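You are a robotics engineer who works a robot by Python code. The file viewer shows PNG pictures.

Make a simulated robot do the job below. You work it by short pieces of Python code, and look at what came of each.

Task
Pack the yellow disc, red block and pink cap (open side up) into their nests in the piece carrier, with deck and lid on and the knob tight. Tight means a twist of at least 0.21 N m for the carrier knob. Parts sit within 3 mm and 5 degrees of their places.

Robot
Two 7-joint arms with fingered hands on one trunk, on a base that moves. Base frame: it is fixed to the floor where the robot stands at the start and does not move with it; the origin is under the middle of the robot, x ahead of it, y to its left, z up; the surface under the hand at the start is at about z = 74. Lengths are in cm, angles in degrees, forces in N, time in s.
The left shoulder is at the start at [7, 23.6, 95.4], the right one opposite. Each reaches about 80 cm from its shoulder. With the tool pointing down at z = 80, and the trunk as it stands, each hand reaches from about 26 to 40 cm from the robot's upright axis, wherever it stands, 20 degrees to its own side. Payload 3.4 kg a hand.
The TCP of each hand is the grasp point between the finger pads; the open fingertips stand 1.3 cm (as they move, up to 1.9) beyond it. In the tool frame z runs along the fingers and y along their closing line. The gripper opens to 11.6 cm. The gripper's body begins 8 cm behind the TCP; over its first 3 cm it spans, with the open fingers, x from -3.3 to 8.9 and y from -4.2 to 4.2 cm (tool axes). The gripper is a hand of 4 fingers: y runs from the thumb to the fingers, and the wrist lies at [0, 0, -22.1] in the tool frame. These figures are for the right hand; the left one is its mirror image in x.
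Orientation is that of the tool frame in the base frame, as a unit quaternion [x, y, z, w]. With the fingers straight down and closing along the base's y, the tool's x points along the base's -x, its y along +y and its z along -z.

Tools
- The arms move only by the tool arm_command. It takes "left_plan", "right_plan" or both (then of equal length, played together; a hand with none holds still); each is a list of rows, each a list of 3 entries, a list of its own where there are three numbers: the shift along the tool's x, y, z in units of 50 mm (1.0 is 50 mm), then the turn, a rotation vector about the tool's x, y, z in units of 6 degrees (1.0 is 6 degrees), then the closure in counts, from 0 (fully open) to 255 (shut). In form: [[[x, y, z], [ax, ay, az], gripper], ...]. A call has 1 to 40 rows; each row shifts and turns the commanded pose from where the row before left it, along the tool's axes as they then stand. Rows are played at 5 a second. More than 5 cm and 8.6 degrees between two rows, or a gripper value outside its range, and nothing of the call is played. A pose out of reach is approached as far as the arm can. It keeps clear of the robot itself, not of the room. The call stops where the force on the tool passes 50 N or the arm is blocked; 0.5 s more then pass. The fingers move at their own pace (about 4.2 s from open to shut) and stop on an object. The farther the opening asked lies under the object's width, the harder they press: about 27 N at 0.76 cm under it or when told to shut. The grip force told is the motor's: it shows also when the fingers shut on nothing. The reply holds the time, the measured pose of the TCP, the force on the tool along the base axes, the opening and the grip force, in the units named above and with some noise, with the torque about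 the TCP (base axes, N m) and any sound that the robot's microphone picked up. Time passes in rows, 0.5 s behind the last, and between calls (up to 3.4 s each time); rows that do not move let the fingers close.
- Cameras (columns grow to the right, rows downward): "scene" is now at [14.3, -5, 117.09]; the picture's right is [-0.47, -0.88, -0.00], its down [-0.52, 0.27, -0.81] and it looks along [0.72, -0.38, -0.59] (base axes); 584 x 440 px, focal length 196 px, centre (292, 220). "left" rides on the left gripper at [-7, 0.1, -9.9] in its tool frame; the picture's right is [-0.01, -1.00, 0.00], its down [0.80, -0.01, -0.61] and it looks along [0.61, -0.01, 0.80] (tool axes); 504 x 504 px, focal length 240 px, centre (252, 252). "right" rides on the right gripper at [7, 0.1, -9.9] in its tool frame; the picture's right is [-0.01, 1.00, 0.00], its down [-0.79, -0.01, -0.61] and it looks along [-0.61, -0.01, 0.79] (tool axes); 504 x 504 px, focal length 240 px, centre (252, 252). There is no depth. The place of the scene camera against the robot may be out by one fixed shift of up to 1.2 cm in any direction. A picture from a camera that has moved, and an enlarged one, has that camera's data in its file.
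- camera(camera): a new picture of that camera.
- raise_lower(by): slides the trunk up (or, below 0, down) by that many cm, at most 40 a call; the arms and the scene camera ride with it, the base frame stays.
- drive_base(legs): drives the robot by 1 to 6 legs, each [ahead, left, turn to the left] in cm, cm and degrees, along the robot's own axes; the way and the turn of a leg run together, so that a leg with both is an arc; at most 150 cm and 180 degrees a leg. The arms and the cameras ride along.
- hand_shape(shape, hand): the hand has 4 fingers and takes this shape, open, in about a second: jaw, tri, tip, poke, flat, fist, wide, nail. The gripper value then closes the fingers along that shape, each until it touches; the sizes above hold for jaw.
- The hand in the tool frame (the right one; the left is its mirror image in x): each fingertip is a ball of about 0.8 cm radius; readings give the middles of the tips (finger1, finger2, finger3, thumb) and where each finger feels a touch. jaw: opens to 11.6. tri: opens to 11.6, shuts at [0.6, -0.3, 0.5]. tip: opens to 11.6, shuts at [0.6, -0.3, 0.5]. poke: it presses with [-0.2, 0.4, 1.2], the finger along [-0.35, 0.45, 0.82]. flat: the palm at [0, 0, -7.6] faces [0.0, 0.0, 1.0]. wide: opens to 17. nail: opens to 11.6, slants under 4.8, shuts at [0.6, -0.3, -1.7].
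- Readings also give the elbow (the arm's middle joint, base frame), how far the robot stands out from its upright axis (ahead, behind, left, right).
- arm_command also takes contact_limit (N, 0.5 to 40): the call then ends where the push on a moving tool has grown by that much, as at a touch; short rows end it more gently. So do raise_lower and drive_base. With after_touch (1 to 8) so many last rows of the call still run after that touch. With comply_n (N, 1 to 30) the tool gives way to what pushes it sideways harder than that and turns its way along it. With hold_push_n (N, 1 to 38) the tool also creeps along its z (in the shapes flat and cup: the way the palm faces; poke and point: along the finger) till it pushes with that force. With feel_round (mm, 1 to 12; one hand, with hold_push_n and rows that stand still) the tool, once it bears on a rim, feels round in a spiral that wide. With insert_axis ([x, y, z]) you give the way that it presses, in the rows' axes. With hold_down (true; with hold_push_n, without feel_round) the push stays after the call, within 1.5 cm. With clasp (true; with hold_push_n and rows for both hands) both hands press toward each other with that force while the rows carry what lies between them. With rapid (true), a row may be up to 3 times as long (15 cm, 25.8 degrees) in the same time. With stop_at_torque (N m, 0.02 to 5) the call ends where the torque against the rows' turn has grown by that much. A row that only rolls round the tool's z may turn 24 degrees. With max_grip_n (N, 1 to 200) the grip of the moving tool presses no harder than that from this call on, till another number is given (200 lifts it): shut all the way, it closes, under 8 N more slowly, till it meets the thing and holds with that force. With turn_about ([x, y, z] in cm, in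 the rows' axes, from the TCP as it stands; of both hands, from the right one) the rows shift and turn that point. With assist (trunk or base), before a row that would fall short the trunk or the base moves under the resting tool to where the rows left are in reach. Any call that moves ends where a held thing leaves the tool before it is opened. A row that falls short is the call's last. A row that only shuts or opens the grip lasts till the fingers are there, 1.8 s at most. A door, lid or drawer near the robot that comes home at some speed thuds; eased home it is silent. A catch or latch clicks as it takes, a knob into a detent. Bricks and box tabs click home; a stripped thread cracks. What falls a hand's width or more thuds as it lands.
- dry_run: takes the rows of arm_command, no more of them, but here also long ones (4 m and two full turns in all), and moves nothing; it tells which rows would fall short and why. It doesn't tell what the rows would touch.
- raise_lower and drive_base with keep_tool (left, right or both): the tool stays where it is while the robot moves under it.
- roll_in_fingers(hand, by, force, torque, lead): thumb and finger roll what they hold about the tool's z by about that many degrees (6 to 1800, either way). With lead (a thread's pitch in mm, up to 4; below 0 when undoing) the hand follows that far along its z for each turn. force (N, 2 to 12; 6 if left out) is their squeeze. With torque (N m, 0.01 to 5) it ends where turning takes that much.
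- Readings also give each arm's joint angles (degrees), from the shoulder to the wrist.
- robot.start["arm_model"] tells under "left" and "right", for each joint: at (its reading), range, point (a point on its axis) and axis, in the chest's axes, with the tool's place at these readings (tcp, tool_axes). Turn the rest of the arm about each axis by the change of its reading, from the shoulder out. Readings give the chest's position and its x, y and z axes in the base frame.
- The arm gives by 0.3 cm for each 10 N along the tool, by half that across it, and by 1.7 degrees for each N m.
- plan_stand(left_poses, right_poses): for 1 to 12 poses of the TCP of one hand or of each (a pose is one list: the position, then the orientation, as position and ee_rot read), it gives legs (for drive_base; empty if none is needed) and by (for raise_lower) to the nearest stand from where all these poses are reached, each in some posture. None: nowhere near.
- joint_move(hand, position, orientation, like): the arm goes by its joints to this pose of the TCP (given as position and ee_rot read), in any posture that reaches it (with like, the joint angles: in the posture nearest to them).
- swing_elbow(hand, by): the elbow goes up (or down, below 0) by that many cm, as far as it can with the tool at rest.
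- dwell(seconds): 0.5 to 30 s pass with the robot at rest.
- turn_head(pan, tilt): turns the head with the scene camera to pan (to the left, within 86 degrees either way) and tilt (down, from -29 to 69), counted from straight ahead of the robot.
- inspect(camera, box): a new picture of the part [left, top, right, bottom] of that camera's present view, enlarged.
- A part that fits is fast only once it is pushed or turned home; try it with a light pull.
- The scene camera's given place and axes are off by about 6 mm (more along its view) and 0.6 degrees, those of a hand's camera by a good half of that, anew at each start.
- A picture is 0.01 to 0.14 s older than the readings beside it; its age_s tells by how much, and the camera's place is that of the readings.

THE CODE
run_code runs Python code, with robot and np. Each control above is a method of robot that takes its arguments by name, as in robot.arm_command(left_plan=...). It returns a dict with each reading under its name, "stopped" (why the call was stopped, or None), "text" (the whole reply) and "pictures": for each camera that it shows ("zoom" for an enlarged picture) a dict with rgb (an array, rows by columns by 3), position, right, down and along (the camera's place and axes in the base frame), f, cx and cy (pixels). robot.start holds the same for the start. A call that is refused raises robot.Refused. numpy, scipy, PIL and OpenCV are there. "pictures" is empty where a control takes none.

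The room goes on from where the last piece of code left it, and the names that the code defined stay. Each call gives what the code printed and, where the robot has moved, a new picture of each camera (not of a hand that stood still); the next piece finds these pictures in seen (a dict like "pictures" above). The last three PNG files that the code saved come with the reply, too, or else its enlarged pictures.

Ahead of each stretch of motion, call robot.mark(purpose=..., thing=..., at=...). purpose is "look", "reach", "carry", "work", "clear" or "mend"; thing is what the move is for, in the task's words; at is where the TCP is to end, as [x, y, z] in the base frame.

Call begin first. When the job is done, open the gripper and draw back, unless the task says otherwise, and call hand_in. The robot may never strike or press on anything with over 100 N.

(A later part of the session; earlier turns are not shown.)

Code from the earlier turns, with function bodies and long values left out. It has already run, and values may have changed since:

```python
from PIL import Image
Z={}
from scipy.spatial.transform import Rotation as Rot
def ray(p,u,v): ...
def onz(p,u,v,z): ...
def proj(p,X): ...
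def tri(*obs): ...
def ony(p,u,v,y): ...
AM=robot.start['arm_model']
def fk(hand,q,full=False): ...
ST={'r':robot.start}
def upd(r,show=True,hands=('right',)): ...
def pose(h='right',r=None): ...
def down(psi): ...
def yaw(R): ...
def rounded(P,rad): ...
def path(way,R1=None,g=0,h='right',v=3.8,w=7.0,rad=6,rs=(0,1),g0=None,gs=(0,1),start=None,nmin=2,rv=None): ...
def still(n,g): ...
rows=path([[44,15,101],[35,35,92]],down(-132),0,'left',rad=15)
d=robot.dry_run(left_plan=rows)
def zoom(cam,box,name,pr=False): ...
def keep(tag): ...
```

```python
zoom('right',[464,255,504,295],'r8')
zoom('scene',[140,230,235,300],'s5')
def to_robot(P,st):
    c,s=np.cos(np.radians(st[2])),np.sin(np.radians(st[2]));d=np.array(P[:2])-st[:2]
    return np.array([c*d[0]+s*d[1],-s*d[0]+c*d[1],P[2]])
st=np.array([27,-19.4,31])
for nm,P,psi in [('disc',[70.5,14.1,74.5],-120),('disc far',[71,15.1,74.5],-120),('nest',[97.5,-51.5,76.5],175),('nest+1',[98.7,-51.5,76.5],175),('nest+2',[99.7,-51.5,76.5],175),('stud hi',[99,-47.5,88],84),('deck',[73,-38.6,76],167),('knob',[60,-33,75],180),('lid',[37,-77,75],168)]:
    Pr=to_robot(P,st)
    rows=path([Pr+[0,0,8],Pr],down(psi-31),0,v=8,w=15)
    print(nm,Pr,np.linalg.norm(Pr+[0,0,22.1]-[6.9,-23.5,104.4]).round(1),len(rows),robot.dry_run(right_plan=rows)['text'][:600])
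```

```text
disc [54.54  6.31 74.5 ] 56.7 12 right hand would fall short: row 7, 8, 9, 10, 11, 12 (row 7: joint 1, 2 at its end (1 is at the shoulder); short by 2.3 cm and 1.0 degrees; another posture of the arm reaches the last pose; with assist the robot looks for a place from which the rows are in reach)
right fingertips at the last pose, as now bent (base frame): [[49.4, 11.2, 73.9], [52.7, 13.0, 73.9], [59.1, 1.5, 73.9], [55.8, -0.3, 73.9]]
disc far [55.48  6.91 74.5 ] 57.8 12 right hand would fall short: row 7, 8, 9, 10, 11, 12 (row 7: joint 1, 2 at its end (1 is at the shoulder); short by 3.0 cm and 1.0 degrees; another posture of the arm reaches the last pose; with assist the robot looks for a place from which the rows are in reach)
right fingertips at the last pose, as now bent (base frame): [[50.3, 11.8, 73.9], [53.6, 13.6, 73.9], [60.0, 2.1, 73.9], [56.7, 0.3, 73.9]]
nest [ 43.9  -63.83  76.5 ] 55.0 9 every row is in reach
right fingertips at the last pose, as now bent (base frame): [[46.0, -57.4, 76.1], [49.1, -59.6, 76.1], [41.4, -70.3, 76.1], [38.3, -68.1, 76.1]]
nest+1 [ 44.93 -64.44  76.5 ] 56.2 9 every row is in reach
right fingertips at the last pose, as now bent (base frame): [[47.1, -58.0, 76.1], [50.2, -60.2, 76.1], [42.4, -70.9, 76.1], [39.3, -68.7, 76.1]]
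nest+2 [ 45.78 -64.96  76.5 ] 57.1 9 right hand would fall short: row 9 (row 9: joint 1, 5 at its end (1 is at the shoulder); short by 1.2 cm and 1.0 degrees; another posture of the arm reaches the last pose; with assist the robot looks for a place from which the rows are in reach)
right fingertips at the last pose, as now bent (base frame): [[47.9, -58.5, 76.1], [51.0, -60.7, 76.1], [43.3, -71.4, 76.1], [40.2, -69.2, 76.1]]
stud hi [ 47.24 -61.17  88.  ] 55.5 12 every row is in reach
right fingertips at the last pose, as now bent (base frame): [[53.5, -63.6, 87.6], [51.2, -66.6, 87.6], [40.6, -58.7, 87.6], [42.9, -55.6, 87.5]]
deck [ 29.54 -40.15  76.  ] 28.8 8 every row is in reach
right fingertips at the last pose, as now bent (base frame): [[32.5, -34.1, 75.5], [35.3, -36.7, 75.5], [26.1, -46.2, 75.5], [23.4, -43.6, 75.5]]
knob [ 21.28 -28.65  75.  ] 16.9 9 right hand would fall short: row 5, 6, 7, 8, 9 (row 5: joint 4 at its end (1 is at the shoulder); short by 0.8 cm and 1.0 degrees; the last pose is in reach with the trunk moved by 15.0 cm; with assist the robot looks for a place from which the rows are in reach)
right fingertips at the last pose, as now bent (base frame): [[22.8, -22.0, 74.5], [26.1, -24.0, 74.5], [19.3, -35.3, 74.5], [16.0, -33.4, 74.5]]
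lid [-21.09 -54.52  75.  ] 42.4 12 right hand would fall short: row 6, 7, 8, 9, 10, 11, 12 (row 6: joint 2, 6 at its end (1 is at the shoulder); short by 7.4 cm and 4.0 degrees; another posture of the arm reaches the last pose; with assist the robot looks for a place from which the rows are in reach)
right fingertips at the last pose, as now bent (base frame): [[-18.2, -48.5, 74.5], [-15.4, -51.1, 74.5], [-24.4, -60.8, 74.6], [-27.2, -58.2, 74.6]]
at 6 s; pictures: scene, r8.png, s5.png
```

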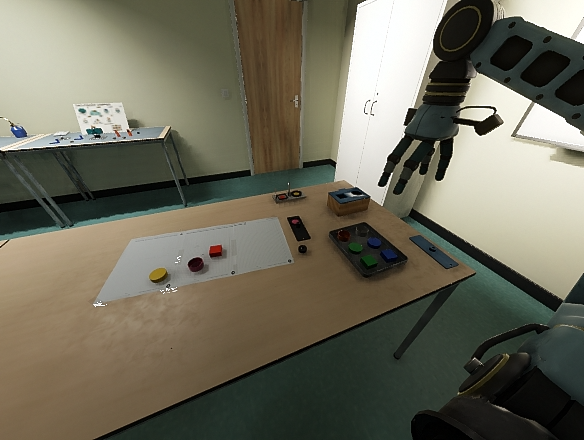

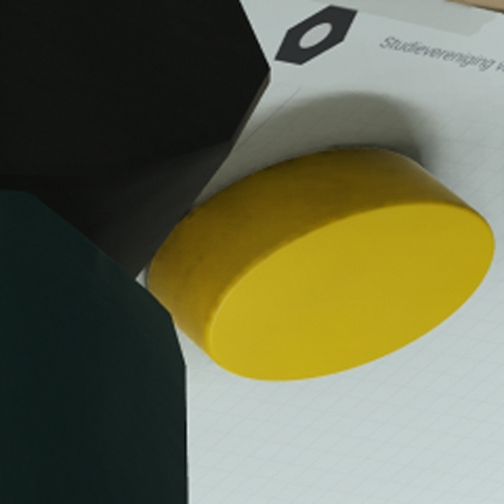

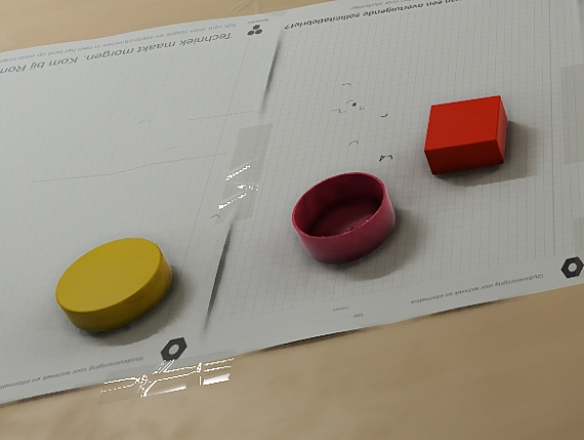

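```python
from scipy.optimize import least_squares
def zat(p,u,v,xy):
    o,d=ray(p,u,v);t=np.dot(np.array(xy[:2])-o[:2],d[:2])/np.dot(d[:2],d[:2]);return o+d*t
st_=onz('s3',279,245,75.2);print('stud',st_,'top',zat('s3',275,63,st_),'thread start',zat('s3',277,96,st_),'shoulder',zat('s3',279,197,st_))
pn=onz('s3',107,273,75.2);print('pin',pn,zat('s3',100,136,pn),zat('s3',105,226,pn))
yn=onz('s3',371,221,75.2);print('yn',yn,zat('s3',371,207,yn),'rn',onz('s3',189,259,75.2))
c=onz('s3',111,317,75.2);print(c,zat('s3',113,341,c))
print('disc',tri(('r8',351,290),('s5',109,274)),onz('r8',351,290,75.4),onz('s5',109,274,75.4))
print('disc dia',np.linalg.norm(onz('s5',55,295,75.4)-onz('s5',163,253,75.4)))
b=onz('s5',88,332,74);print('disc h',zat('s5',77,312,b))
B=[onz('s5',u,v,76) for u,v in [(431,105),(500,96),(500,140),(424,151)]];print(np.array(B),[np.linalg.norm(B[i]-B[i-1]).round(2) for i in range(4)],zat('s5',432,174,B[3]))
print('cap dia',np.linalg.norm(onz('s5',292,215,76)-onz('s5',388,194,76)));b=onz('s5',330,264,74);print(zat('s5',322,237,b))
def ik(h,Pc,Rc,like,wl=0.02):
    lo,hi=np.array(AM[h]['range']).T;like=np.array(like,float)
    def f(q):
        P,Rt=fk(h,q)
        return np.r_[P-Pc,30*Rot.from_matrix(Rt.T@Rc.as_matrix()).as_rotvec(),wl*0.05*(q-like)*np.array([1,1,1,0.3,1,1,0.05])]
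    s=least_squares(f,np.clip(like,lo+1,hi-1),bounds=(lo,hi));return s.x,np.linalg.norm(s.fun[:6])
def ikw(P,psi,st,cz=104.4,like=[95,45,-85,50,-90,90,0]):
    Pr=to_robot(P,np.array(st))-[0.15,0,cz];return ik('right',Pr,down(psi-st[2]),like)
for sg in [[95,45,-85,50,-90,90,0],[95,45,85,50,90,90,0],[95,45,85,50,-90,-90,0],[95,45,-85,50,90,-90,0]]:
  print(sg)
  for nm,P,psi,s in [('disc',[70.5,14.1,75],-60,[26,-8,31]),('disc',[70.5,14.1,75],-96,[26,-8,31]),('ynest',[97.5,-51.5,77],-96.5,[26.6,-23.5,31]),('block',[72.5,-4.4,75],170,[26.6,-23.5,31]),('rnest',[98.4,-43.3,77],83.5,[26.6,-23.5,31]),('deck',[73,-38.6,76],167,[26.6,-23.5,31])]:
    print('  ',nm,psi,ikw(P,psi,s,like=sg))
```

```text
stud [ 96.74 -46.83  75.2 ] top [ 96.77 -46.75  82.99] thread start [ 96.74 -46.81  81.63] shoulder [ 96.73 -46.84  77.33]
pin [ 97.61 -39.39  75.2 ] [ 97.6  -39.42  81.04] [ 97.6  -39.42  77.25]
yn [ 97.06 -51.39  75.2 ] [ 97.06 -51.38  75.83] rn [ 97.26 -42.92  75.2 ]
[ 93.85 -37.9   75.2 ] [ 93.84 -37.93  74.15]
disc (array([70.87, 14.16, 76.12]), [0.8, 0.8]) [72.66 16.04 75.4 ] [70.48 14.12 75.4 ]
disc dia 4.939857035058916
disc h [68.36 15.44 75.55]
[[75.15 -2.89 76.  ]
 [74.02 -6.71 76.  ]
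 [70.23 -5.93 76.  ]
 [71.37 -1.89 76.  ]] [np.float64(3.91), np.float64(3.99), np.float64(3.87), np.float64(4.2)] [71.37 -1.89 74.11]
cap dia 4.888401152450331
[67.24  3.93 76.06]
[95, 45, -85, 50, -90, 90, 0]
   disc -60 (array([ 82.74,  18.98, -93.45,  81.86, -95.84,  83.27,  64.43]), np.float64(6.238758091737539e-05))
   disc -96 (array([ 82.73,  18.98, -93.45,  81.86, -95.85,  83.27, 100.43]), np.float64(6.23885624417951e-05))
   ynest -96.5 (array([ 82.33,  70.37, -90.43,  52.01, -87.24,  82.55,  18.98]), np.float64(0.00011588036571450825))
   block 170 (array([ 118.76,    3.6 , -147.  ,   83.09,  -38.53,   49.67,  172.  ]), np.float64(1.721657988964474))
   rnest 83.5 (array([  82.81,   62.36,  -89.76,   53.3 ,  -88.92,   83.24, -151.63]), np.float64(8.175335899355186e-05))
   deck 167 (array([ 83.37,  98.52, -97.27, 131.33, -98.32,  79.06, 167.55]), np.float64(0.00019744101178704104))
[95, 45, 85, 50, 90, 90, 0]
   disc -60 (array([ 81.45, -23.  , 147.  ,   2.  ,  31.26,  90.02,  23.1 ]), np.float64(8.491071591203278))
   disc -96 (array([ 81.45, -23.  , 147.  ,   2.  ,  31.26,  90.02,  59.1 ]), np.float64(8.491329299232524))
   ynest -96.5 (array([ 84.35,  15.68,  93.65,  52.  ,  92.92,  85.14, -30.47]), np.float64(0.00012386795563565207))
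   block 170 (array([ 80.49, -21.73,  95.45,   2.  ,  81.28,  91.89, 151.  ]), np.float64(9.64609444716653))
   rnest 83.5 (array([ 84.54,   6.27,  92.8 ,  53.29,  92.99,  85.15, 157.68]), np.float64(0.00015700521116846573))
   deck 167 (array([127.47, -23.  , 137.59, 131.31,  78.72,  46.53,  45.09]), np.float64(0.0005176428090525861))
[95, 45, 85, 50, -90, -90, 0]
   disc -60 (array([  96.57,  -23.  ,  147.  ,   37.39, -131.39,  -76.94,  172.  ]), np.float64(12.314030130150678))
   disc -96 (array([ 107.02,  -23.  ,  147.  ,   70.91, -110.37,  -65.79,  172.  ]), np.float64(17.560408004939266))
   ynest -96.5 (array([ 84.35,  15.66,  93.65,  52.04, -87.09, -85.13, 149.5 ]), np.float64(0.0001226653197521477))
   block 170 (array([  80.53,  -21.71,   97.54,    2.  , -100.81,  -91.86,  -29.01]), np.float64(9.648978874249309))
   rnest 83.5 (array([ 84.53,   6.26,  92.8 ,  53.33, -87.01, -85.15, -22.35]), np.float64(0.0001582137208031805))
   deck 167 (array([ 127.48,  -23.  ,  137.6 ,  131.34, -101.28,  -46.51, -134.92]), np.float64(0.0005165387769956462))
[95, 45, -85, 50, 90, -90, 0]
   disc -60 (array([  82.74,   18.99,  -93.46,   81.85,   84.16,  -83.26, -115.59]), np.float64(6.24188924445304e-05))
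   disc -96 (array([ 82.74,  18.99, -93.46,  81.85,  84.16, -83.26, -79.59]), np.float64(6.241412148160344e-05))
   ynest -96.5 (array([  82.33,   70.38,  -90.43,   52.  ,   92.75,  -82.54, -161.04]), np.float64(0.00011476651191965671))
   block 170 (array([ 82.78,  25.38, -93.54,  87.07,  83.95, -83.04,  13.26]), np.float64(4.782912876407733e-05))
   rnest 83.5 (array([ 82.81,  62.37, -89.76,  53.29,  91.08, -83.24,  28.36]), np.float64(8.285052033714222e-05))
   deck 167 (array([ 83.37,  98.52, -97.27, 131.32,  81.68, -79.06, -12.47]), np.float64(0.00019782682092718432))
at 6 s; pictures: none, as the robot has not moved
```

```python
def leg_to(x,y,hd):
    s=ST['r']['robot x, y, heading'];th=np.radians(hd-s[2])
    d=to_robot([x,y,0],np.array([s[0],s[1],s[2]+np.degrees(th)/2]))[:2]/np.sinc(th/2/np.pi)
    return [float(d[0]),float(d[1]),float(np.degrees(th))]
lg=leg_to(26,-8,31);print(lg)
robot.mark(purpose='reach',thing='yellow disc',at=[71,14.5,75.7])
r=upd(robot.drive_base(legs=[lg]),hands=('left','right'));print(r['text'])
```

```text
[23.154641295932915, -14.802301663552287, 31.099999999999998]
t 8.6 stopped: None
  left_position [37.82, 40.37, 92.04]
  left_ee_rot [-0.636, 0.772, -0.004, -0.001]
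  left_wrist_force [-0.1, -0.3, 0.6]
  left_ft_torque [0.02, -0.03, -0.05]
  left_finger_gap 11.59
  left_grasp_force 0.1
  left_shape jaw
  left_fingertips [[-1.91, 6.59, 0.5], [1.9, 6.63, 0.54], [1.94, -6.57, 0.56], [-1.89, -6.6, 0.5]]
  left_joint angles [117.2, 89.5, -97.6, 125.8, -77.7, 105.4, -3.9]
  left_elbow [8.02, 41.19, 105.45]
  right_position [80.86, -27.2, 110.18]
  right_ee_rot [-0.267, 0.964, 0.001, -0.001]
  right_wrist_force [0.1, 0.1, 0.3]
  right_ft_torque [-0.01, 0.01, -0.03]
  right_finger_gap 11.57
  right_grasp_force 0.1
  right_shape jaw
  right_fingertips [[1.87, 6.63, 0.52], [-1.88, 6.57, 0.45], [-1.92, -6.59, 0.5], [1.95, -6.59, 0.5]]
  right_joint angles [0.7, 119.5, 24.4, 86.3, 120.8, -113.7, -80.8]
  right_elbow [58.22, -43.02, 119.11]
  trunk travel left (down, up) [-55.1, 38.9]
  robot x, y, heading [26.16, -7.59, 31.2]
  chest position [26.37, -7.6, 104.38]
  head pan, tilt [-27.9, 35.7]
time: 8.6
left_position: [37.82, 40.37, 92.04]
left_ee_rot: [-0.636, 0.772, -0.004, -0.001]
left_wrist_force: [-0.1, -0.3, 0.6]
left_ft_torque: [0.02, -0.03, -0.05]
left_finger_gap: 11.59
left_grasp_force: 0.1
left_shape: jaw
left_fingertips: [[-1.91, 6.59, 0.5], [1.9, 6.63, 0.54], [1.94, -6.57, 0.56], [-1.89, -6.6, 0.5]]
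left_joint angles: [117.2, 89.5, -97.6, 125.8, -77.7, 105.4, -3.9]
left_elbow: [8.02, 41.19, 105.45]
right_position: [80.86, -27.2, 110.18]
right_ee_rot: [-0.267, 0.964, 0.001, -0.001]
right_wrist_force: [0.1, 0.1, 0.3]
right_ft_torque: [-0.01, 0.01, -0.03]
right_finger_gap: 11.57
right_grasp_force: 0.1
right_shape: jaw
right_fingertips: [[1.87, 6.63, 0.52], [-1.88, 6.57, 0.45], [-1.92, -6.59, 0.5], [1.95, -6.59, 0.5]]
right_joint angles: [0.7, 119.5, 24.4, 86.3, 120.8, -113.7, -80.8]
right_elbow: [58.22, -43.02, 119.11]
trunk travel left (down, up): [-55.1, 38.9]
robot x, y, heading: [26.16, -7.59, 31.2]
stands out: [42.2, 26.3, 57.3, 53.8]
chest position: [26.37, -7.6, 104.38]
chest axes: [[0.8569, 0.5154, -0.0023], [-0.5154, 0.8569, 0.0004], [0.0021, 0.0009, 1.0]]
head pan, tilt: [-27.9, 35.7]
at 9 s; pictures: scene, right, left
```

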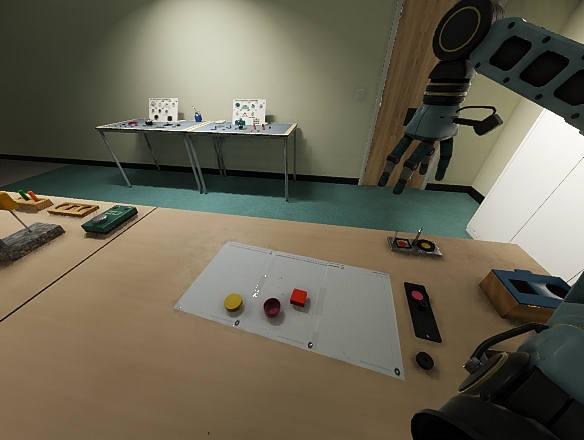

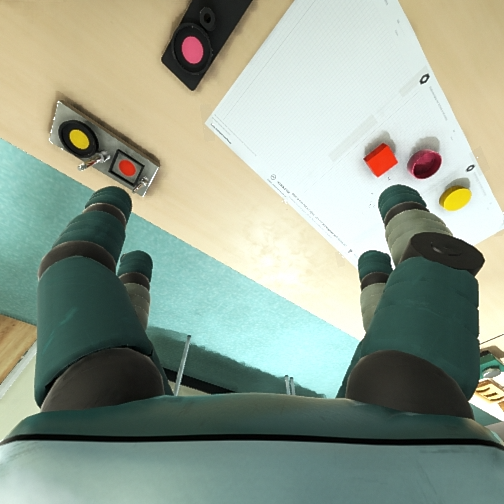

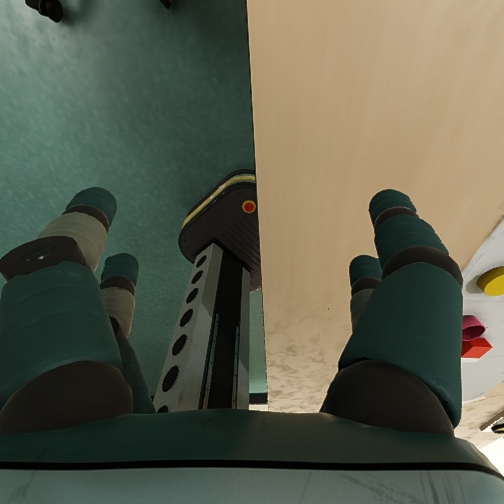

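```python
keep('C')
import cv2
def cur(cam):
    p=dict(robot.camera(camera=cam)['pictures'][cam]);p['cam']=cam;p['state']=ST['r'];return p
def zoomat(cam,X,name,size=84,base=None):
    b=base or cur(cam);u,v=proj(b,X);H,W=b['rgb'].shape[:2]
    w=size*W/H if cam=='scene' else size;h=size
    l=np.clip(u-w/2,0,W-w);t=np.clip(v-h/2,0,H-h)
    l,t=int(l),int(t)
    return zoom(cam,[l,t,l+int(w),t+int(h)],name)
def sheet(names,out,cols=3):
    ims=[Z[n]['rgb'] if isinstance(n,str) else n for n in names]
    H=max(i.shape[0] for i in ims);W=max(i.shape[1] for i in ims);cols=min(cols,len(ims));rws=(len(ims)+cols-1)//cols
    A=np.zeros((rws*H,cols*W,3),np.uint8)
    for k,i in enumerate(ims): A[k//cols*H:k//cols*H+i.shape[0],k%cols*W:k%cols*W+i.shape[1]]=i
    Image.fromarray(A).save(out+'.png')
HX=[onz('C_scene',u,v,74) for u,v in [(237,323),(310.5,345),(397,372)]];print(HX)
zoom('right',[45,85,165,205],'c_r_car');zoom('right',[355,115,480,240],'c_r_parts');zoom('right',[155,0,255,100],'c_r_deck');zoom('right',[385,40,469,124],'c_r_h')
zoom('scene',[217,272,324,353],'c_s_parts');zoom('scene',[370,205,467,278],'c_s_car');zoom('scene',[345,275,490,384],'c_s_deck')
zoom('left',[210,335,294,419],'c_l')
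sheet(['c_r_car','c_r_parts','c_r_deck','c_r_h'],'o1',2);sheet(['c_s_parts','c_s_car','c_s_deck','c_l'],'o2',2)
```

```text
[array([65.91, 11.37, 74.  ]), array([61.72, -7.82, 74.  ]), array([ 57.38, -26.65,  74.  ])]
at 9 s; pictures: c_l.png, o1.png, o2.png
```

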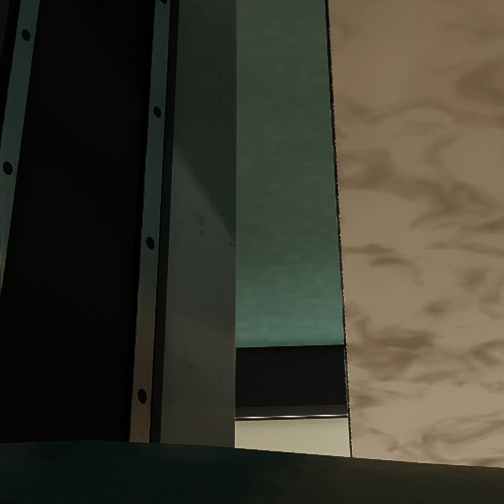

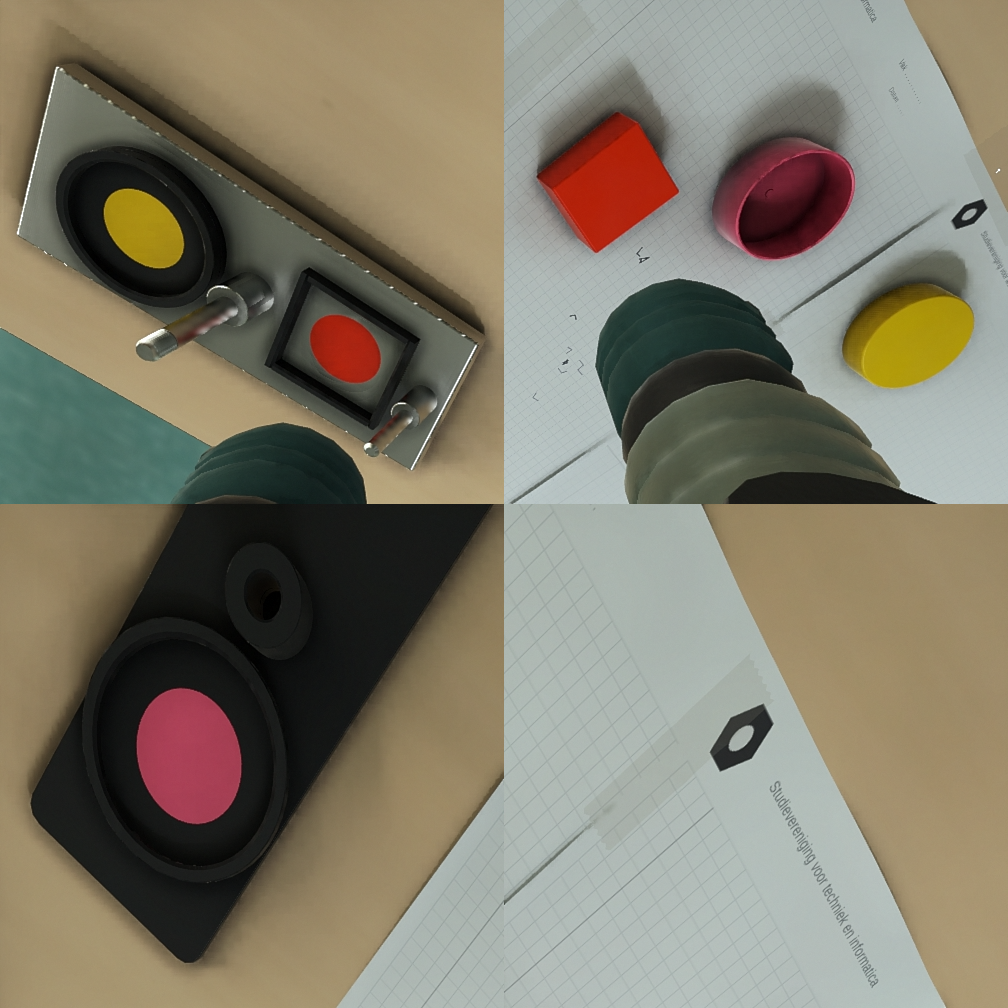

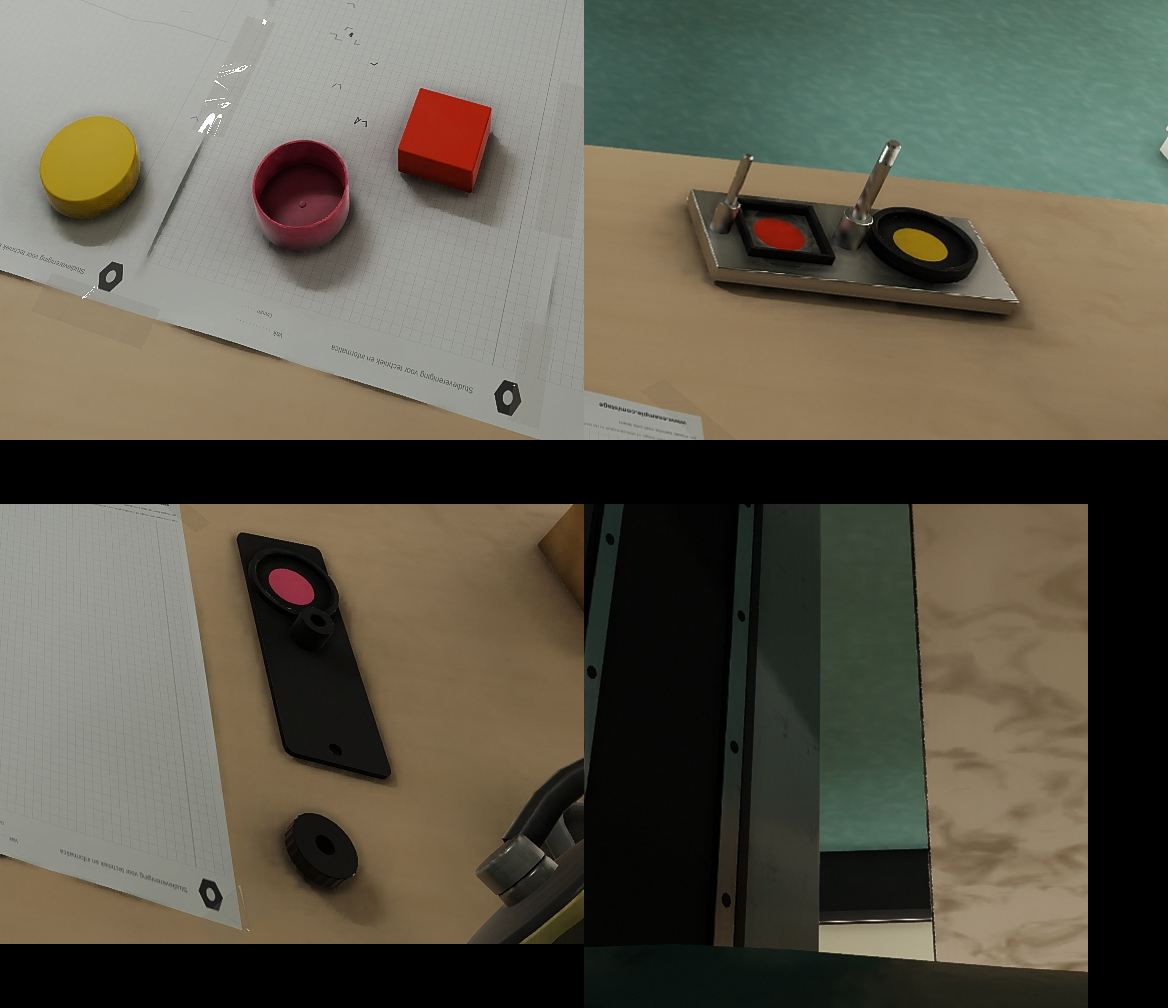

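```python
from scipy import ndimage as ndi
for n in ['s1','s2','s3','s4']: Z[n]=dict(Z[n]);Z[n]['cam']='scene';Z[n]['state']=robot.start
for n in ['r1','r2','r3','r4','r5']: Z[n]=dict(Z[n]);Z[n]['cam']='right';Z[n]['state']=robot.start
def blob(n,u,v,fr=0.42):
    im=ndi.gaussian_filter(Z[n]['rgb'].astype(float),(0.5,0.5,0));u,v=int(u),int(v)
    c=im[v-1:v+2,u-1:u+2].reshape(-1,3).mean(0)
    m=np.linalg.norm(im-c,axis=2)<fr*np.linalg.norm(c-25)
    lab,_=ndi.label(m);mm=ndi.binary_fill_holes(lab==lab[v,u]);yy,xx=np.nonzero(mm)
    return xx.mean()+.5,yy.mean()+.5,len(xx)
OBS=[]
def ob(pt,n,u,v,auto=False,tol=4):
    if auto:
        a,b,k=blob(n,u,v)
        if np.hypot(a-u,b-v)<tol: u,v=a,b
        else: print('blob off',pt,n,round(a,1),round(b,1),k)
    OBS[:]=[o for o in OBS if not(o[0]==pt and o[1]==n)]
    OBS.append((pt,n,u,v))
for a in [('Y','s3',371,221),('Y','r3',146,213),('Y','r6',158,229),('Y','c_r_car',144,228),('Y','c_s_car',914-584,245),
 ('R','r6',329,233),('R','c_r_car',346,349),('R','c_s_car',779-584,234),
 ('P','c_r_deck',189,755-504),('P','c_s_deck',291,587-504),
 ('H1','r8',315,35),('H1','s5',174,349),('H1','s2',165,363),('H1','c_r_parts',969-504,214),('H1','c_s_parts',111,276),
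 ('H2','s2',544,293),('H2','s5',572,267),('H2','c_r_h',741-504,737-504),('H2','c_s_parts',508,398),
 ('H3','s1',240,426),('H3','r1',486,36),('H3','c_s_deck',211,894-504)]: ob(*a,auto=True)
for a in [('pin','s3',100,136),('pin','r3',424,366),('pin','r6',410,355),('pin','c_r_car',371,450),('pin','c_s_car',749-584,156),
 ('stud','s3',275,63),('stud','r6',242,387),('stud','c_r_car',147,351),('stud','c_s_car',894-584,144),
 ('hub','s1',284,243),('hub','r4',234,343),('hub','c_r_deck',262,594-504),('hub','c_s_deck',319,621-504),
 ('dhole','s1',312.5,318),('dhole','r4',304,101),('dhole','c_s_deck',335.5,749.5-504),
 ('knob','s1',307.5,361),('knob','r5',259,282),('knob','c_s_deck',326,845-504),
 ('lhub','s4',289,199),('lhub','r2',77,289),('lhub','r7',186,336),('lhole','s4',455,340),('lhole','r2',21,67),('lhole','r7',158,175),
 ('disc','r8',351,290),('disc','s5',109,274),('disc','s2',106,295),('disc','c_r_parts',918-504,341),('disc','c_s_parts',88,158),
 ('cap','s2',325,235),('cap','s5',340,205),('cap','c_r_parts',795-504,204),('cap','c_s_parts',301,184),
 ('b1','s5',431,105),('b1','c_s_parts',420,88),('b1','c_r_parts',597-504,251),
 ('b2','s5',500,96),('b2','c_s_parts',492,107),('b2','c_r_parts',553-504,189),
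 ('b3','s5',500,140),('b3','c_s_parts',473,171),('b3','c_r_parts',639-504,125),
 ('b4','s5',424,151),('b4','c_s_parts',398,149),('b4','c_r_parts',679-504,191)]: ob(*a)
def camR(p):
    M=np.array([p['right'],p['down'],p['along']]).T;U,_,Vt=np.linalg.svd(M);return U@Vt
def vkey(p): return (p['cam'],p['state']['time'])
STANDS=[0,7.0]
def skey(p): return int(np.searchsorted(STANDS,p['state']['time'],side='right'))-1
CAL={'cam':{'scene':np.zeros(6),'right':np.zeros(6)},'view':{},'stand':{},'pt':{}}
def corr(p,C=None):
    C=C or CAL
    if isinstance(p,str): p=Z[p]
    R=camR(p);e=C['cam'].get(p['cam'],np.zeros(6))+C['view'].get(vkey(p),np.zeros(6))
    o=p['position']+R@e[:3];R=R@Rot.from_rotvec(np.radians(e[3:])).as_matrix()
    s=C['stand'].get(skey(p))
    if s is not None:
        c=np.r_[p['state']['robot x, y, heading'][:2],0];Q=Rot.from_euler('z',s[2],degrees=True).as_matrix()
        o=c+Q@(o-c)+[s[0],s[1],0];R=Q@R
    q=dict(p);q.update(position=o,right=R[:,0],down=R[:,1],along=R[:,2]);return q
def BA(show=True,sv=(0.04,0.06),ss=(0.4,0.4),only=None):
    pts=sorted({o[0] for o in OBS if len({vkey(Z[k[1]]) for k in OBS if k[0]==o[0]})>1});O=[o for o in OBS if o[0] in pts]
    views=sorted({vkey(Z[o[1]]) for o in O});last=len(STANDS)-1
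    stands=[s for s in range(last)]
    X0=[CAL['pt'].get(k) if k in CAL['pt'] else tri(*[(corr(o[1]),o[2],o[3]) for o in O if o[0]==k])[0] for k in pts]
    Rn=np.array([camR(Z[o[1]]) for o in O]);On=np.array([Z[o[1]]['position'] for o in O]);
    dn=np.array([[(o[2]-Z[o[1]]['cx'])/Z[o[1]]['f'],(o[3]-Z[o[1]]['cy'])/Z[o[1]]['f']] for o in O]);ff=np.array([min(Z[o[1]]['f'],1400) for o in O])
    ci=np.array([0 if Z[o[1]]['cam']=='scene' else 1 for o in O]);vi=np.array([views.index(vkey(Z[o[1]])) for o in O]);si=np.array([skey(Z[o[1]]) for o in O]);pi=np.array([pts.index(o[0]) for o in O])
    Cn=np.array([np.r_[Z[o[1]]['state']['robot x, y, heading'][:2],0] for o in O])
    nv,ns=len(views),len(stands)
    def un(x): return x[:12].reshape(2,6),x[12:12+6*nv].reshape(nv,6),np.vstack([x[12+6*nv:12+6*nv+3*ns].reshape(ns,3),np.zeros((1,3))]),x[12+6*nv+3*ns:].reshape(-1,3)
    def f(x):
        c,v,s,X=un(x);e=c[ci]+v[vi]
        o=On+np.einsum('nij,nj->ni',Rn,e[:,:3]);R=Rn@Rot.from_rotvec(np.radians(e[:,3:])).as_matrix()
        Q=Rot.from_rotvec(np.radians(s[si,2])[:,None]*np.array([0,0,1.])).as_matrix()
        o=Cn+np.einsum('nij,nj->ni',Q,o-Cn)+np.c_[s[si,:2],np.zeros(len(O))];R=Q@R
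        d=np.einsum('nji,nj->ni',R,X[pi]-o)
        res=(d[:,:2]/d[:,2:]-dn)*ff[:,None]/1.0
        return np.r_[res.ravel(),(c/np.array([[1,1,1,.5,.5,.5],[.3,.3,.3,.3,.3,.3]])).ravel(),(v/np.repeat(sv,3)).ravel(),(np.diff(s,axis=0)/np.array([ss[0],ss[0],ss[1]])).ravel()]
    sol=least_squares(f,np.r_[np.zeros(12+6*nv+3*ns),np.ravel(X0)],loss='soft_l1',f_scale=2.0)
    c,v,s,X=un(sol.x);sd=np.sqrt(np.diag(np.linalg.pinv(sol.jac.T@sol.jac)));sc,_,ss_,sX=un(sd)
    CAL['cam']={'scene':c[0],'right':c[1]};CAL['view']=dict(zip(views,v));CAL['stand']={k:s[k] for k in stands};CAL['pt'].update(dict(zip(pts,X)))
    res=sol.fun[:2*len(O)].reshape(-1,2)
    if show:
        print('rms px',np.sqrt((res**2).mean()).round(2),'big',[(o[0],o[1],r.round(1).tolist()) for o,r in zip(O,res) if np.abs(r).max()>3])
        print('cam',c,'sd',sc);print('stands',s,ss_);print('view rms',np.sqrt((v**2).mean(0)))
        for k,x,e in zip(pts,X,sX):
            if only is None or k in only: print(' ',k,x,e)
BA()
PT=CAL['pt']
cc=np.array([26.16,-7.59,74])+Rot.from_euler('z',31.2,degrees=True).apply([-5.8,-10.5,0]);uv=proj('c_l',cc);print('column corner',uv,'gap',np.linalg.norm(onz('c_l',236,uv[1],74)-onz('c_l',327+uv[1]*23/455,uv[1],74)))
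```

```text
blob off Y c_s_car 336.4 244.9 1232
rms px 0.7 big [('Y', 'c_s_car', [4.8, -0.4]), ('b3', 's5', [-4.0, -0.9])]
cam [[-0.36 -1.05 -0.42 -0.09  0.05  0.19]
 [-0.02 -0.03  0.07  0.23 -0.21 -0.16]] sd [[0.33 0.33 0.32 0.17 0.22 0.19]
 [0.28 0.28 0.29 0.12 0.22 0.23]]
stands [[ 0.07 -0.16  0.03]
 [ 0.    0.    0.  ]] [[0.29 0.25 0.08]
 [0.   0.   0.  ]]
view rms [0.01 0.01 0.02 0.05 0.04 0.03]
  H1 [66.46 11.97 74.34] [0.34 0.34 0.45]
  H2 [62.09 -7.41 74.27] [0.31 0.3  0.43]
  H3 [ 57.81 -26.72  74.09] [0.31 0.3  0.41]
  P [ 77.17 -39.68  74.59] [0.32 0.33 0.44]
  R [ 98.91 -43.54  75.54] [0.39 0.37 0.44]
  Y [ 98.02 -51.7   75.82] [0.39 0.4  0.44]
  b1 [76.51 -2.83 76.35] [0.32 0.31 0.43]
  b2 [75.53 -6.71 76.3 ] [0.31 0.3  0.43]
  b3 [71.74 -5.7  76.37] [0.31 0.31 0.43]
  b4 [72.77 -1.81 76.32] [0.32 0.31 0.43]
  cap [70.53  3.   76.44] [0.32 0.32 0.43]
  dhole [ 65.71 -37.18  74.53] [0.31 0.32 0.41]
  disc [71.62 14.36 75.99] [0.34 0.35 0.45]
  hub [ 73.08 -38.82  76.85] [0.31 0.32 0.4 ]
  knob [ 59.93 -33.29  75.77] [0.31 0.31 0.4 ]
  lhole [ 29.55 -75.23  74.51] [0.46 0.49 0.41]
  lhub [ 37.   -76.59  75.68] [0.44 0.49 0.42]
  pin [ 99.39 -40.03  81.39] [0.38 0.36 0.41]
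  stud [ 98.48 -47.52  83.36] [0.38 0.38 0.41]
column corner [244.92 333.07] gap 4.775652122012165
at 9 s; pictures: none, as the robot has not moved
```

```python
ob('Y','c_s_car',330,245)
q,e=ikw([71.6,14.4,86],-112,ST['r']['robot x, y, heading'],like=[100,30,-90,70,90,-95,-70]);print(q,e)
robot.mark(purpose='reach',thing='yellow disc',at=[71.6,14.4,75.9])
try:
    r=upd(robot.joint_move(hand='right',position=[71.6,14.4,86],orientation=down(-112).as_quat().tolist(),like=q.tolist()))
except robot.Refused as ex: print('refused',ex)
```

```text
[ 94.38  20.17 -89.52  82.07  93.97 -92.51 -64.78] 2.21386221292768e-05
t 12.6 stopped: None
  right_position [71.68, 14.39, 86.01]
  right_ee_rot [-0.56, 0.829, 0.0, 0.0]
  right_wrist_force [0.9, -0.4, 0.4]
  right_ft_torque [0.0, 0.02, -0.01]
  right_finger_gap 11.57
  right_grasp_force 0.0
  right_shape jaw
  right_fingertips [[1.87, 6.63, 0.52], [-1.88, 6.57, 0.45], [-1.92, -6.59, 0.5], [1.95, -6.59, 0.5]]
  right_joint angles [92.5, 19.7, -86.5, 82.2, 91.7, -94.6, -64.5]
  right_elbow [70.64, -16.2, 105.81]
  trunk travel left (down, up) [-55.1, 38.9]
  robot x, y, heading [26.17, -7.59, 31.2]
  chest position [26.26, -7.52, 104.49]
  head pan, tilt [-27.9, 35.7]
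at 13 s; pictures: scene, right
```

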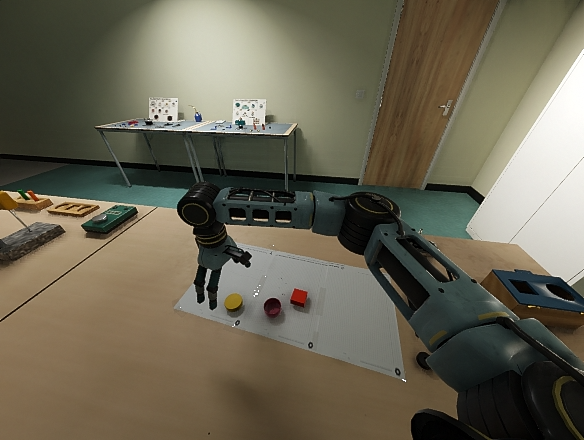

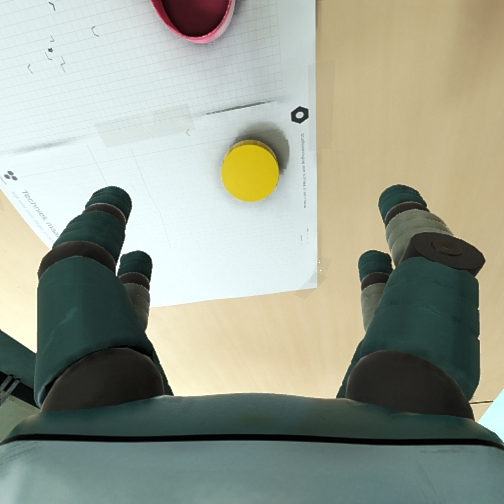

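```python
keep('D')
zoom('right',[210,100,320,210],'d_r')
zoom('scene',[180,255,290,338],'d_s')
from PIL import ImageDraw
def circ(c,r,n=72):
    a=np.linspace(0,2*np.pi,n);return np.array(c)+np.c_[r*np.cos(a),r*np.sin(a),0*a]
def overlay(n,items,gain=1.0,gamma=1.0,p=None):
    p=p or corr(n);im=np.clip(255*(Z[n]['rgb']/255.)**gamma*gain,0,255).astype(np.uint8).copy()
    for X in items:
        for u,v in np.atleast_2d(proj(p,X)):
            if 0<=u<im.shape[1] and 0<=v<im.shape[0]: im[int(v),int(u)]=(0,255,255)
            if np.ndim(X)==1: cv2.drawMarker(im,(int(u),int(v)),(0,255,255),cv2.MARKER_CROSS,9,1)
    return im
def tipsW(r=None):
    r=r or ST['r'];p,R=pose('right',r);return p+R.apply(np.array(r['right_fingertips']))
def ball(n,c,r=0.8):
    o=corr(n)['position'];d=(c-o)/np.linalg.norm(c-o);a=np.cross(d,[0,0,1]);a/=np.linalg.norm(a);b=np.cross(d,a);t=np.linspace(0,2*np.pi,50)[:,None]
    return c+r*(np.cos(t)*a+np.sin(t)*b)
it=[circ(PT['disc'],2.5),PT['disc'],PT['H1']]
sheet([overlay('d_r',it),overlay('d_s',it+[ball('d_s',c) for c in tipsW()]),overlay('D_right',it+[ball('D_right',c) for c in tipsW()]+[circ(PT['cap'],2.45)])],'o1')
```

```text
at 13 s; pictures: d_r.png, d_s.png, o1.png
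```

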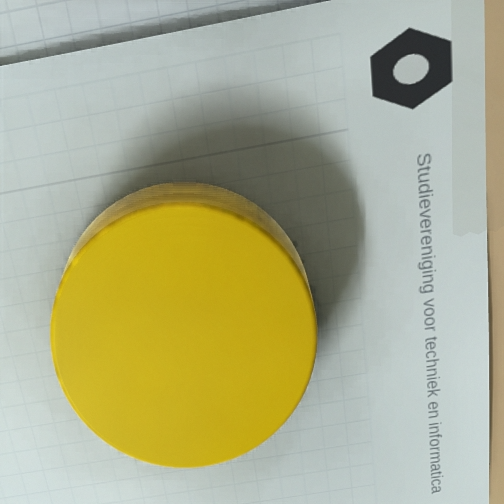

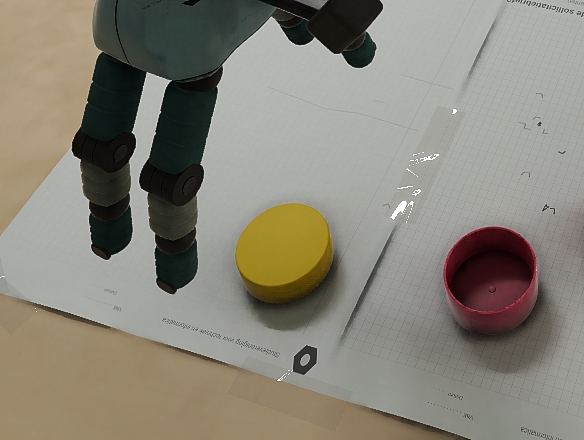

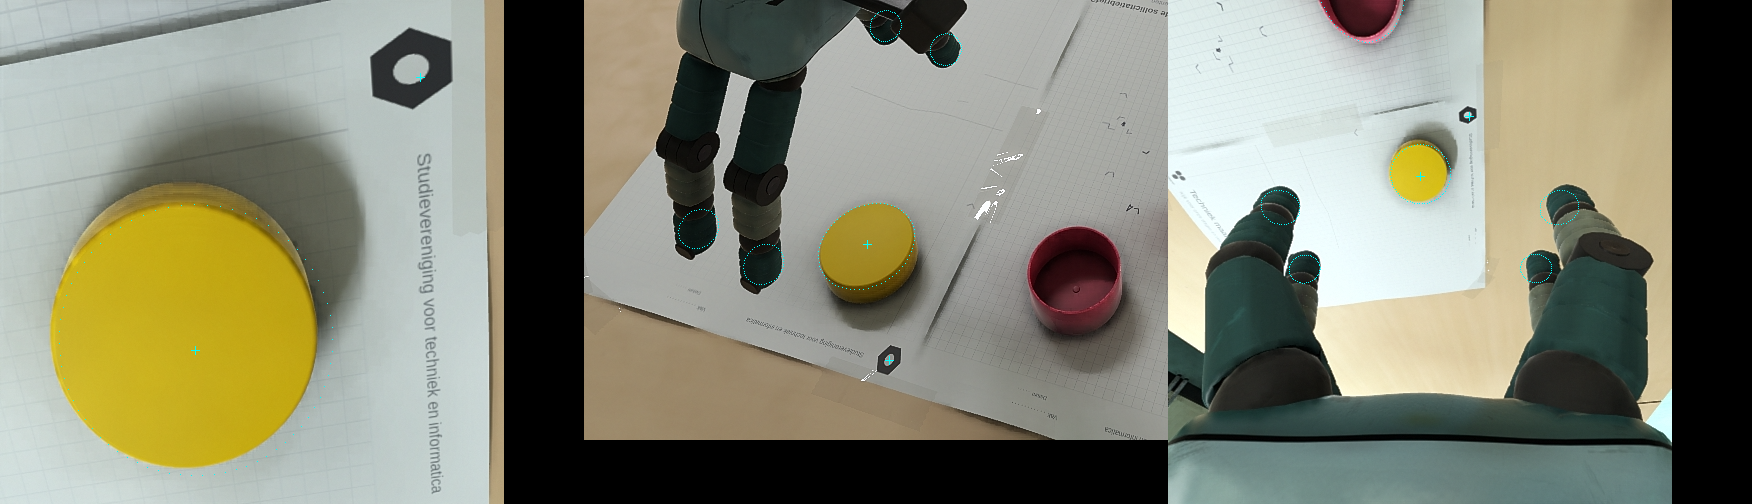

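```python
def sample(n,X,p=None,sig=0.7):
    p=p or corr(n);uv=proj(p,X)-0.5;im=ndi.gaussian_filter(Z[n]['rgb'].astype(float),(sig,sig,0))
    return np.stack([ndi.map_coordinates(im[...,k],[uv[...,1],uv[...,0]],order=1,mode='constant',cval=np.nan) for k in range(3)],-1)
def fitc(Pp,r=None,fs=0.02):
    c0=Pp[:,:2].mean(0)
    if r is None:
        s=least_squares(lambda x:np.linalg.norm(Pp[:,:2]-x[:2],axis=1)-x[2],np.r_[c0,np.linalg.norm(Pp[:,:2]-c0,axis=1).mean()],loss='soft_l1',f_scale=fs)
        s=least_squares(lambda x:np.linalg.norm(Pp[:,:2]-x[:2],axis=1)-x[2],s.x,loss='cauchy',f_scale=fs);r=s.x[2]
    else: s=least_squares(lambda x:np.linalg.norm(Pp[:,:2]-x,axis=1)-r,c0,loss='soft_l1',f_scale=fs)
    return np.r_[s.x[:2],Pp[0,2]],float(r),float(np.median(np.abs(s.fun)))
def edgefit(n,c,r,w=0.2,ang=(0,360),sign=0,fix=False,p=None):
    c=np.array(c,float)
    for ww in (w,w*0.6):
        a=np.radians(np.linspace(*ang,90));t=np.linspace(-ww,ww,61)
        X=c+(r+t)[None,:,None]*np.c_[np.cos(a),np.sin(a),0*a][:,None,:]
        G=np.gradient(sample(n,X,p),axis=1);g=np.linalg.norm(G,axis=2) if sign==0 else sign*G.sum(2)
        ok=~np.isnan(g).any(1);k=np.nanargmax(np.nan_to_num(g),1)
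        c,r,e=fitc(X[np.arange(len(a)),k][ok],r if fix else None)
    return c,round(r,3),round(e,3)
def ptsfit(n,uv,z,r=None,p=None):
    p=p or corr(n);return fitc(np.array([onz(p,u,v,z) for u,v in uv]),r)
def obX(pt,n,X): ob(pt,n,*proj(corr(n),X))
c=ptsfit('d_r',[(51,333),(184,467),(316,335),(184,204),(90,428),(278,429),(90,240)],75.8);print(c);obX('disc','d_r',c[0])
ob('H1','d_r',411,69,True);ob('H1','d_s',305,360,True);ob('disc','d_s',283,245);ob('cap','d_s',490.5,270.5)
BA(only=['H1','H2','H3','disc','cap','Y','R'])
c=ptsfit('d_r',[(51,333),(184,467),(316,335),(184,204),(90,428),(278,429),(90,240)],PT['disc'][2]);print(c)
o=corr('d_r');e=onz(o,184,204,PT['disc'][2]);print('bottom',zat(o,184,182,e))
```

```text
(array([71.82, 14.24, 75.8 ]), 2.441150258416446, 0.0029794394772988397)
rms px 0.68 big [('b3', 's5', [-4.0, -0.9]), ('Y', 'c_s_car', [4.9, -0.5])]
cam [[-0.31 -1.16 -0.22 -0.06  0.06  0.22]
 [ 0.03  0.05  0.14  0.21 -0.23 -0.14]] sd [[0.19 0.32 0.22 0.14 0.18 0.15]
 [0.22 0.26 0.28 0.1  0.17 0.18]]
stands [[ 0.25 -0.01  0.03]
 [ 0.    0.    0.  ]] [[0.17 0.16 0.08]
 [0.   0.   0.  ]]
view rms [0.01 0.01 0.02 0.03 0.03 0.03]
  H1 [66.61 11.87 74.56] [0.21 0.23 0.36]
  H2 [62.25 -7.42 74.49] [0.18 0.2  0.36]
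  H3 [ 57.98 -26.64  74.3 ] [0.18 0.19 0.35]
  R [ 98.87 -43.4   75.77] [0.32 0.31 0.37]
  Y [ 97.98 -51.52  76.05] [0.32 0.32 0.37]
  cap [70.65  2.94 76.65] [0.22 0.23 0.36]
  disc [71.76 14.24 76.21] [0.24 0.25 0.37]
(array([71.76, 14.24, 76.21]), 2.391882263809623, 0.0027563672210915158)
bottom [70.85 12.03 74.6 ]
at 13 s; pictures: none, as the robot has not moved
```

```python
ob('Y','c_s_car',336,245,True)
b=Z['D_right']
T=tipsW()
for i in range(4): zoomat('right',T[i],f'tip{i}',70,b)
sheet([overlay(f'tip{i}',[ball(f'tip{i}',T[i]),T[i]],gamma=0.7) for i in range(4)],'o1',2)
p,R=pose();print(R.inv().apply(b['position']-p),R.inv().as_matrix()@camR(b))
```

```text
[ 7.11  0.13 -9.94] [[-0.01 -0.8  -0.61]
 [ 1.   -0.01 -0.  ]
 [-0.   -0.61  0.8 ]]
at 13 s; pictures: tip2.png, tip3.png, o1.png
```

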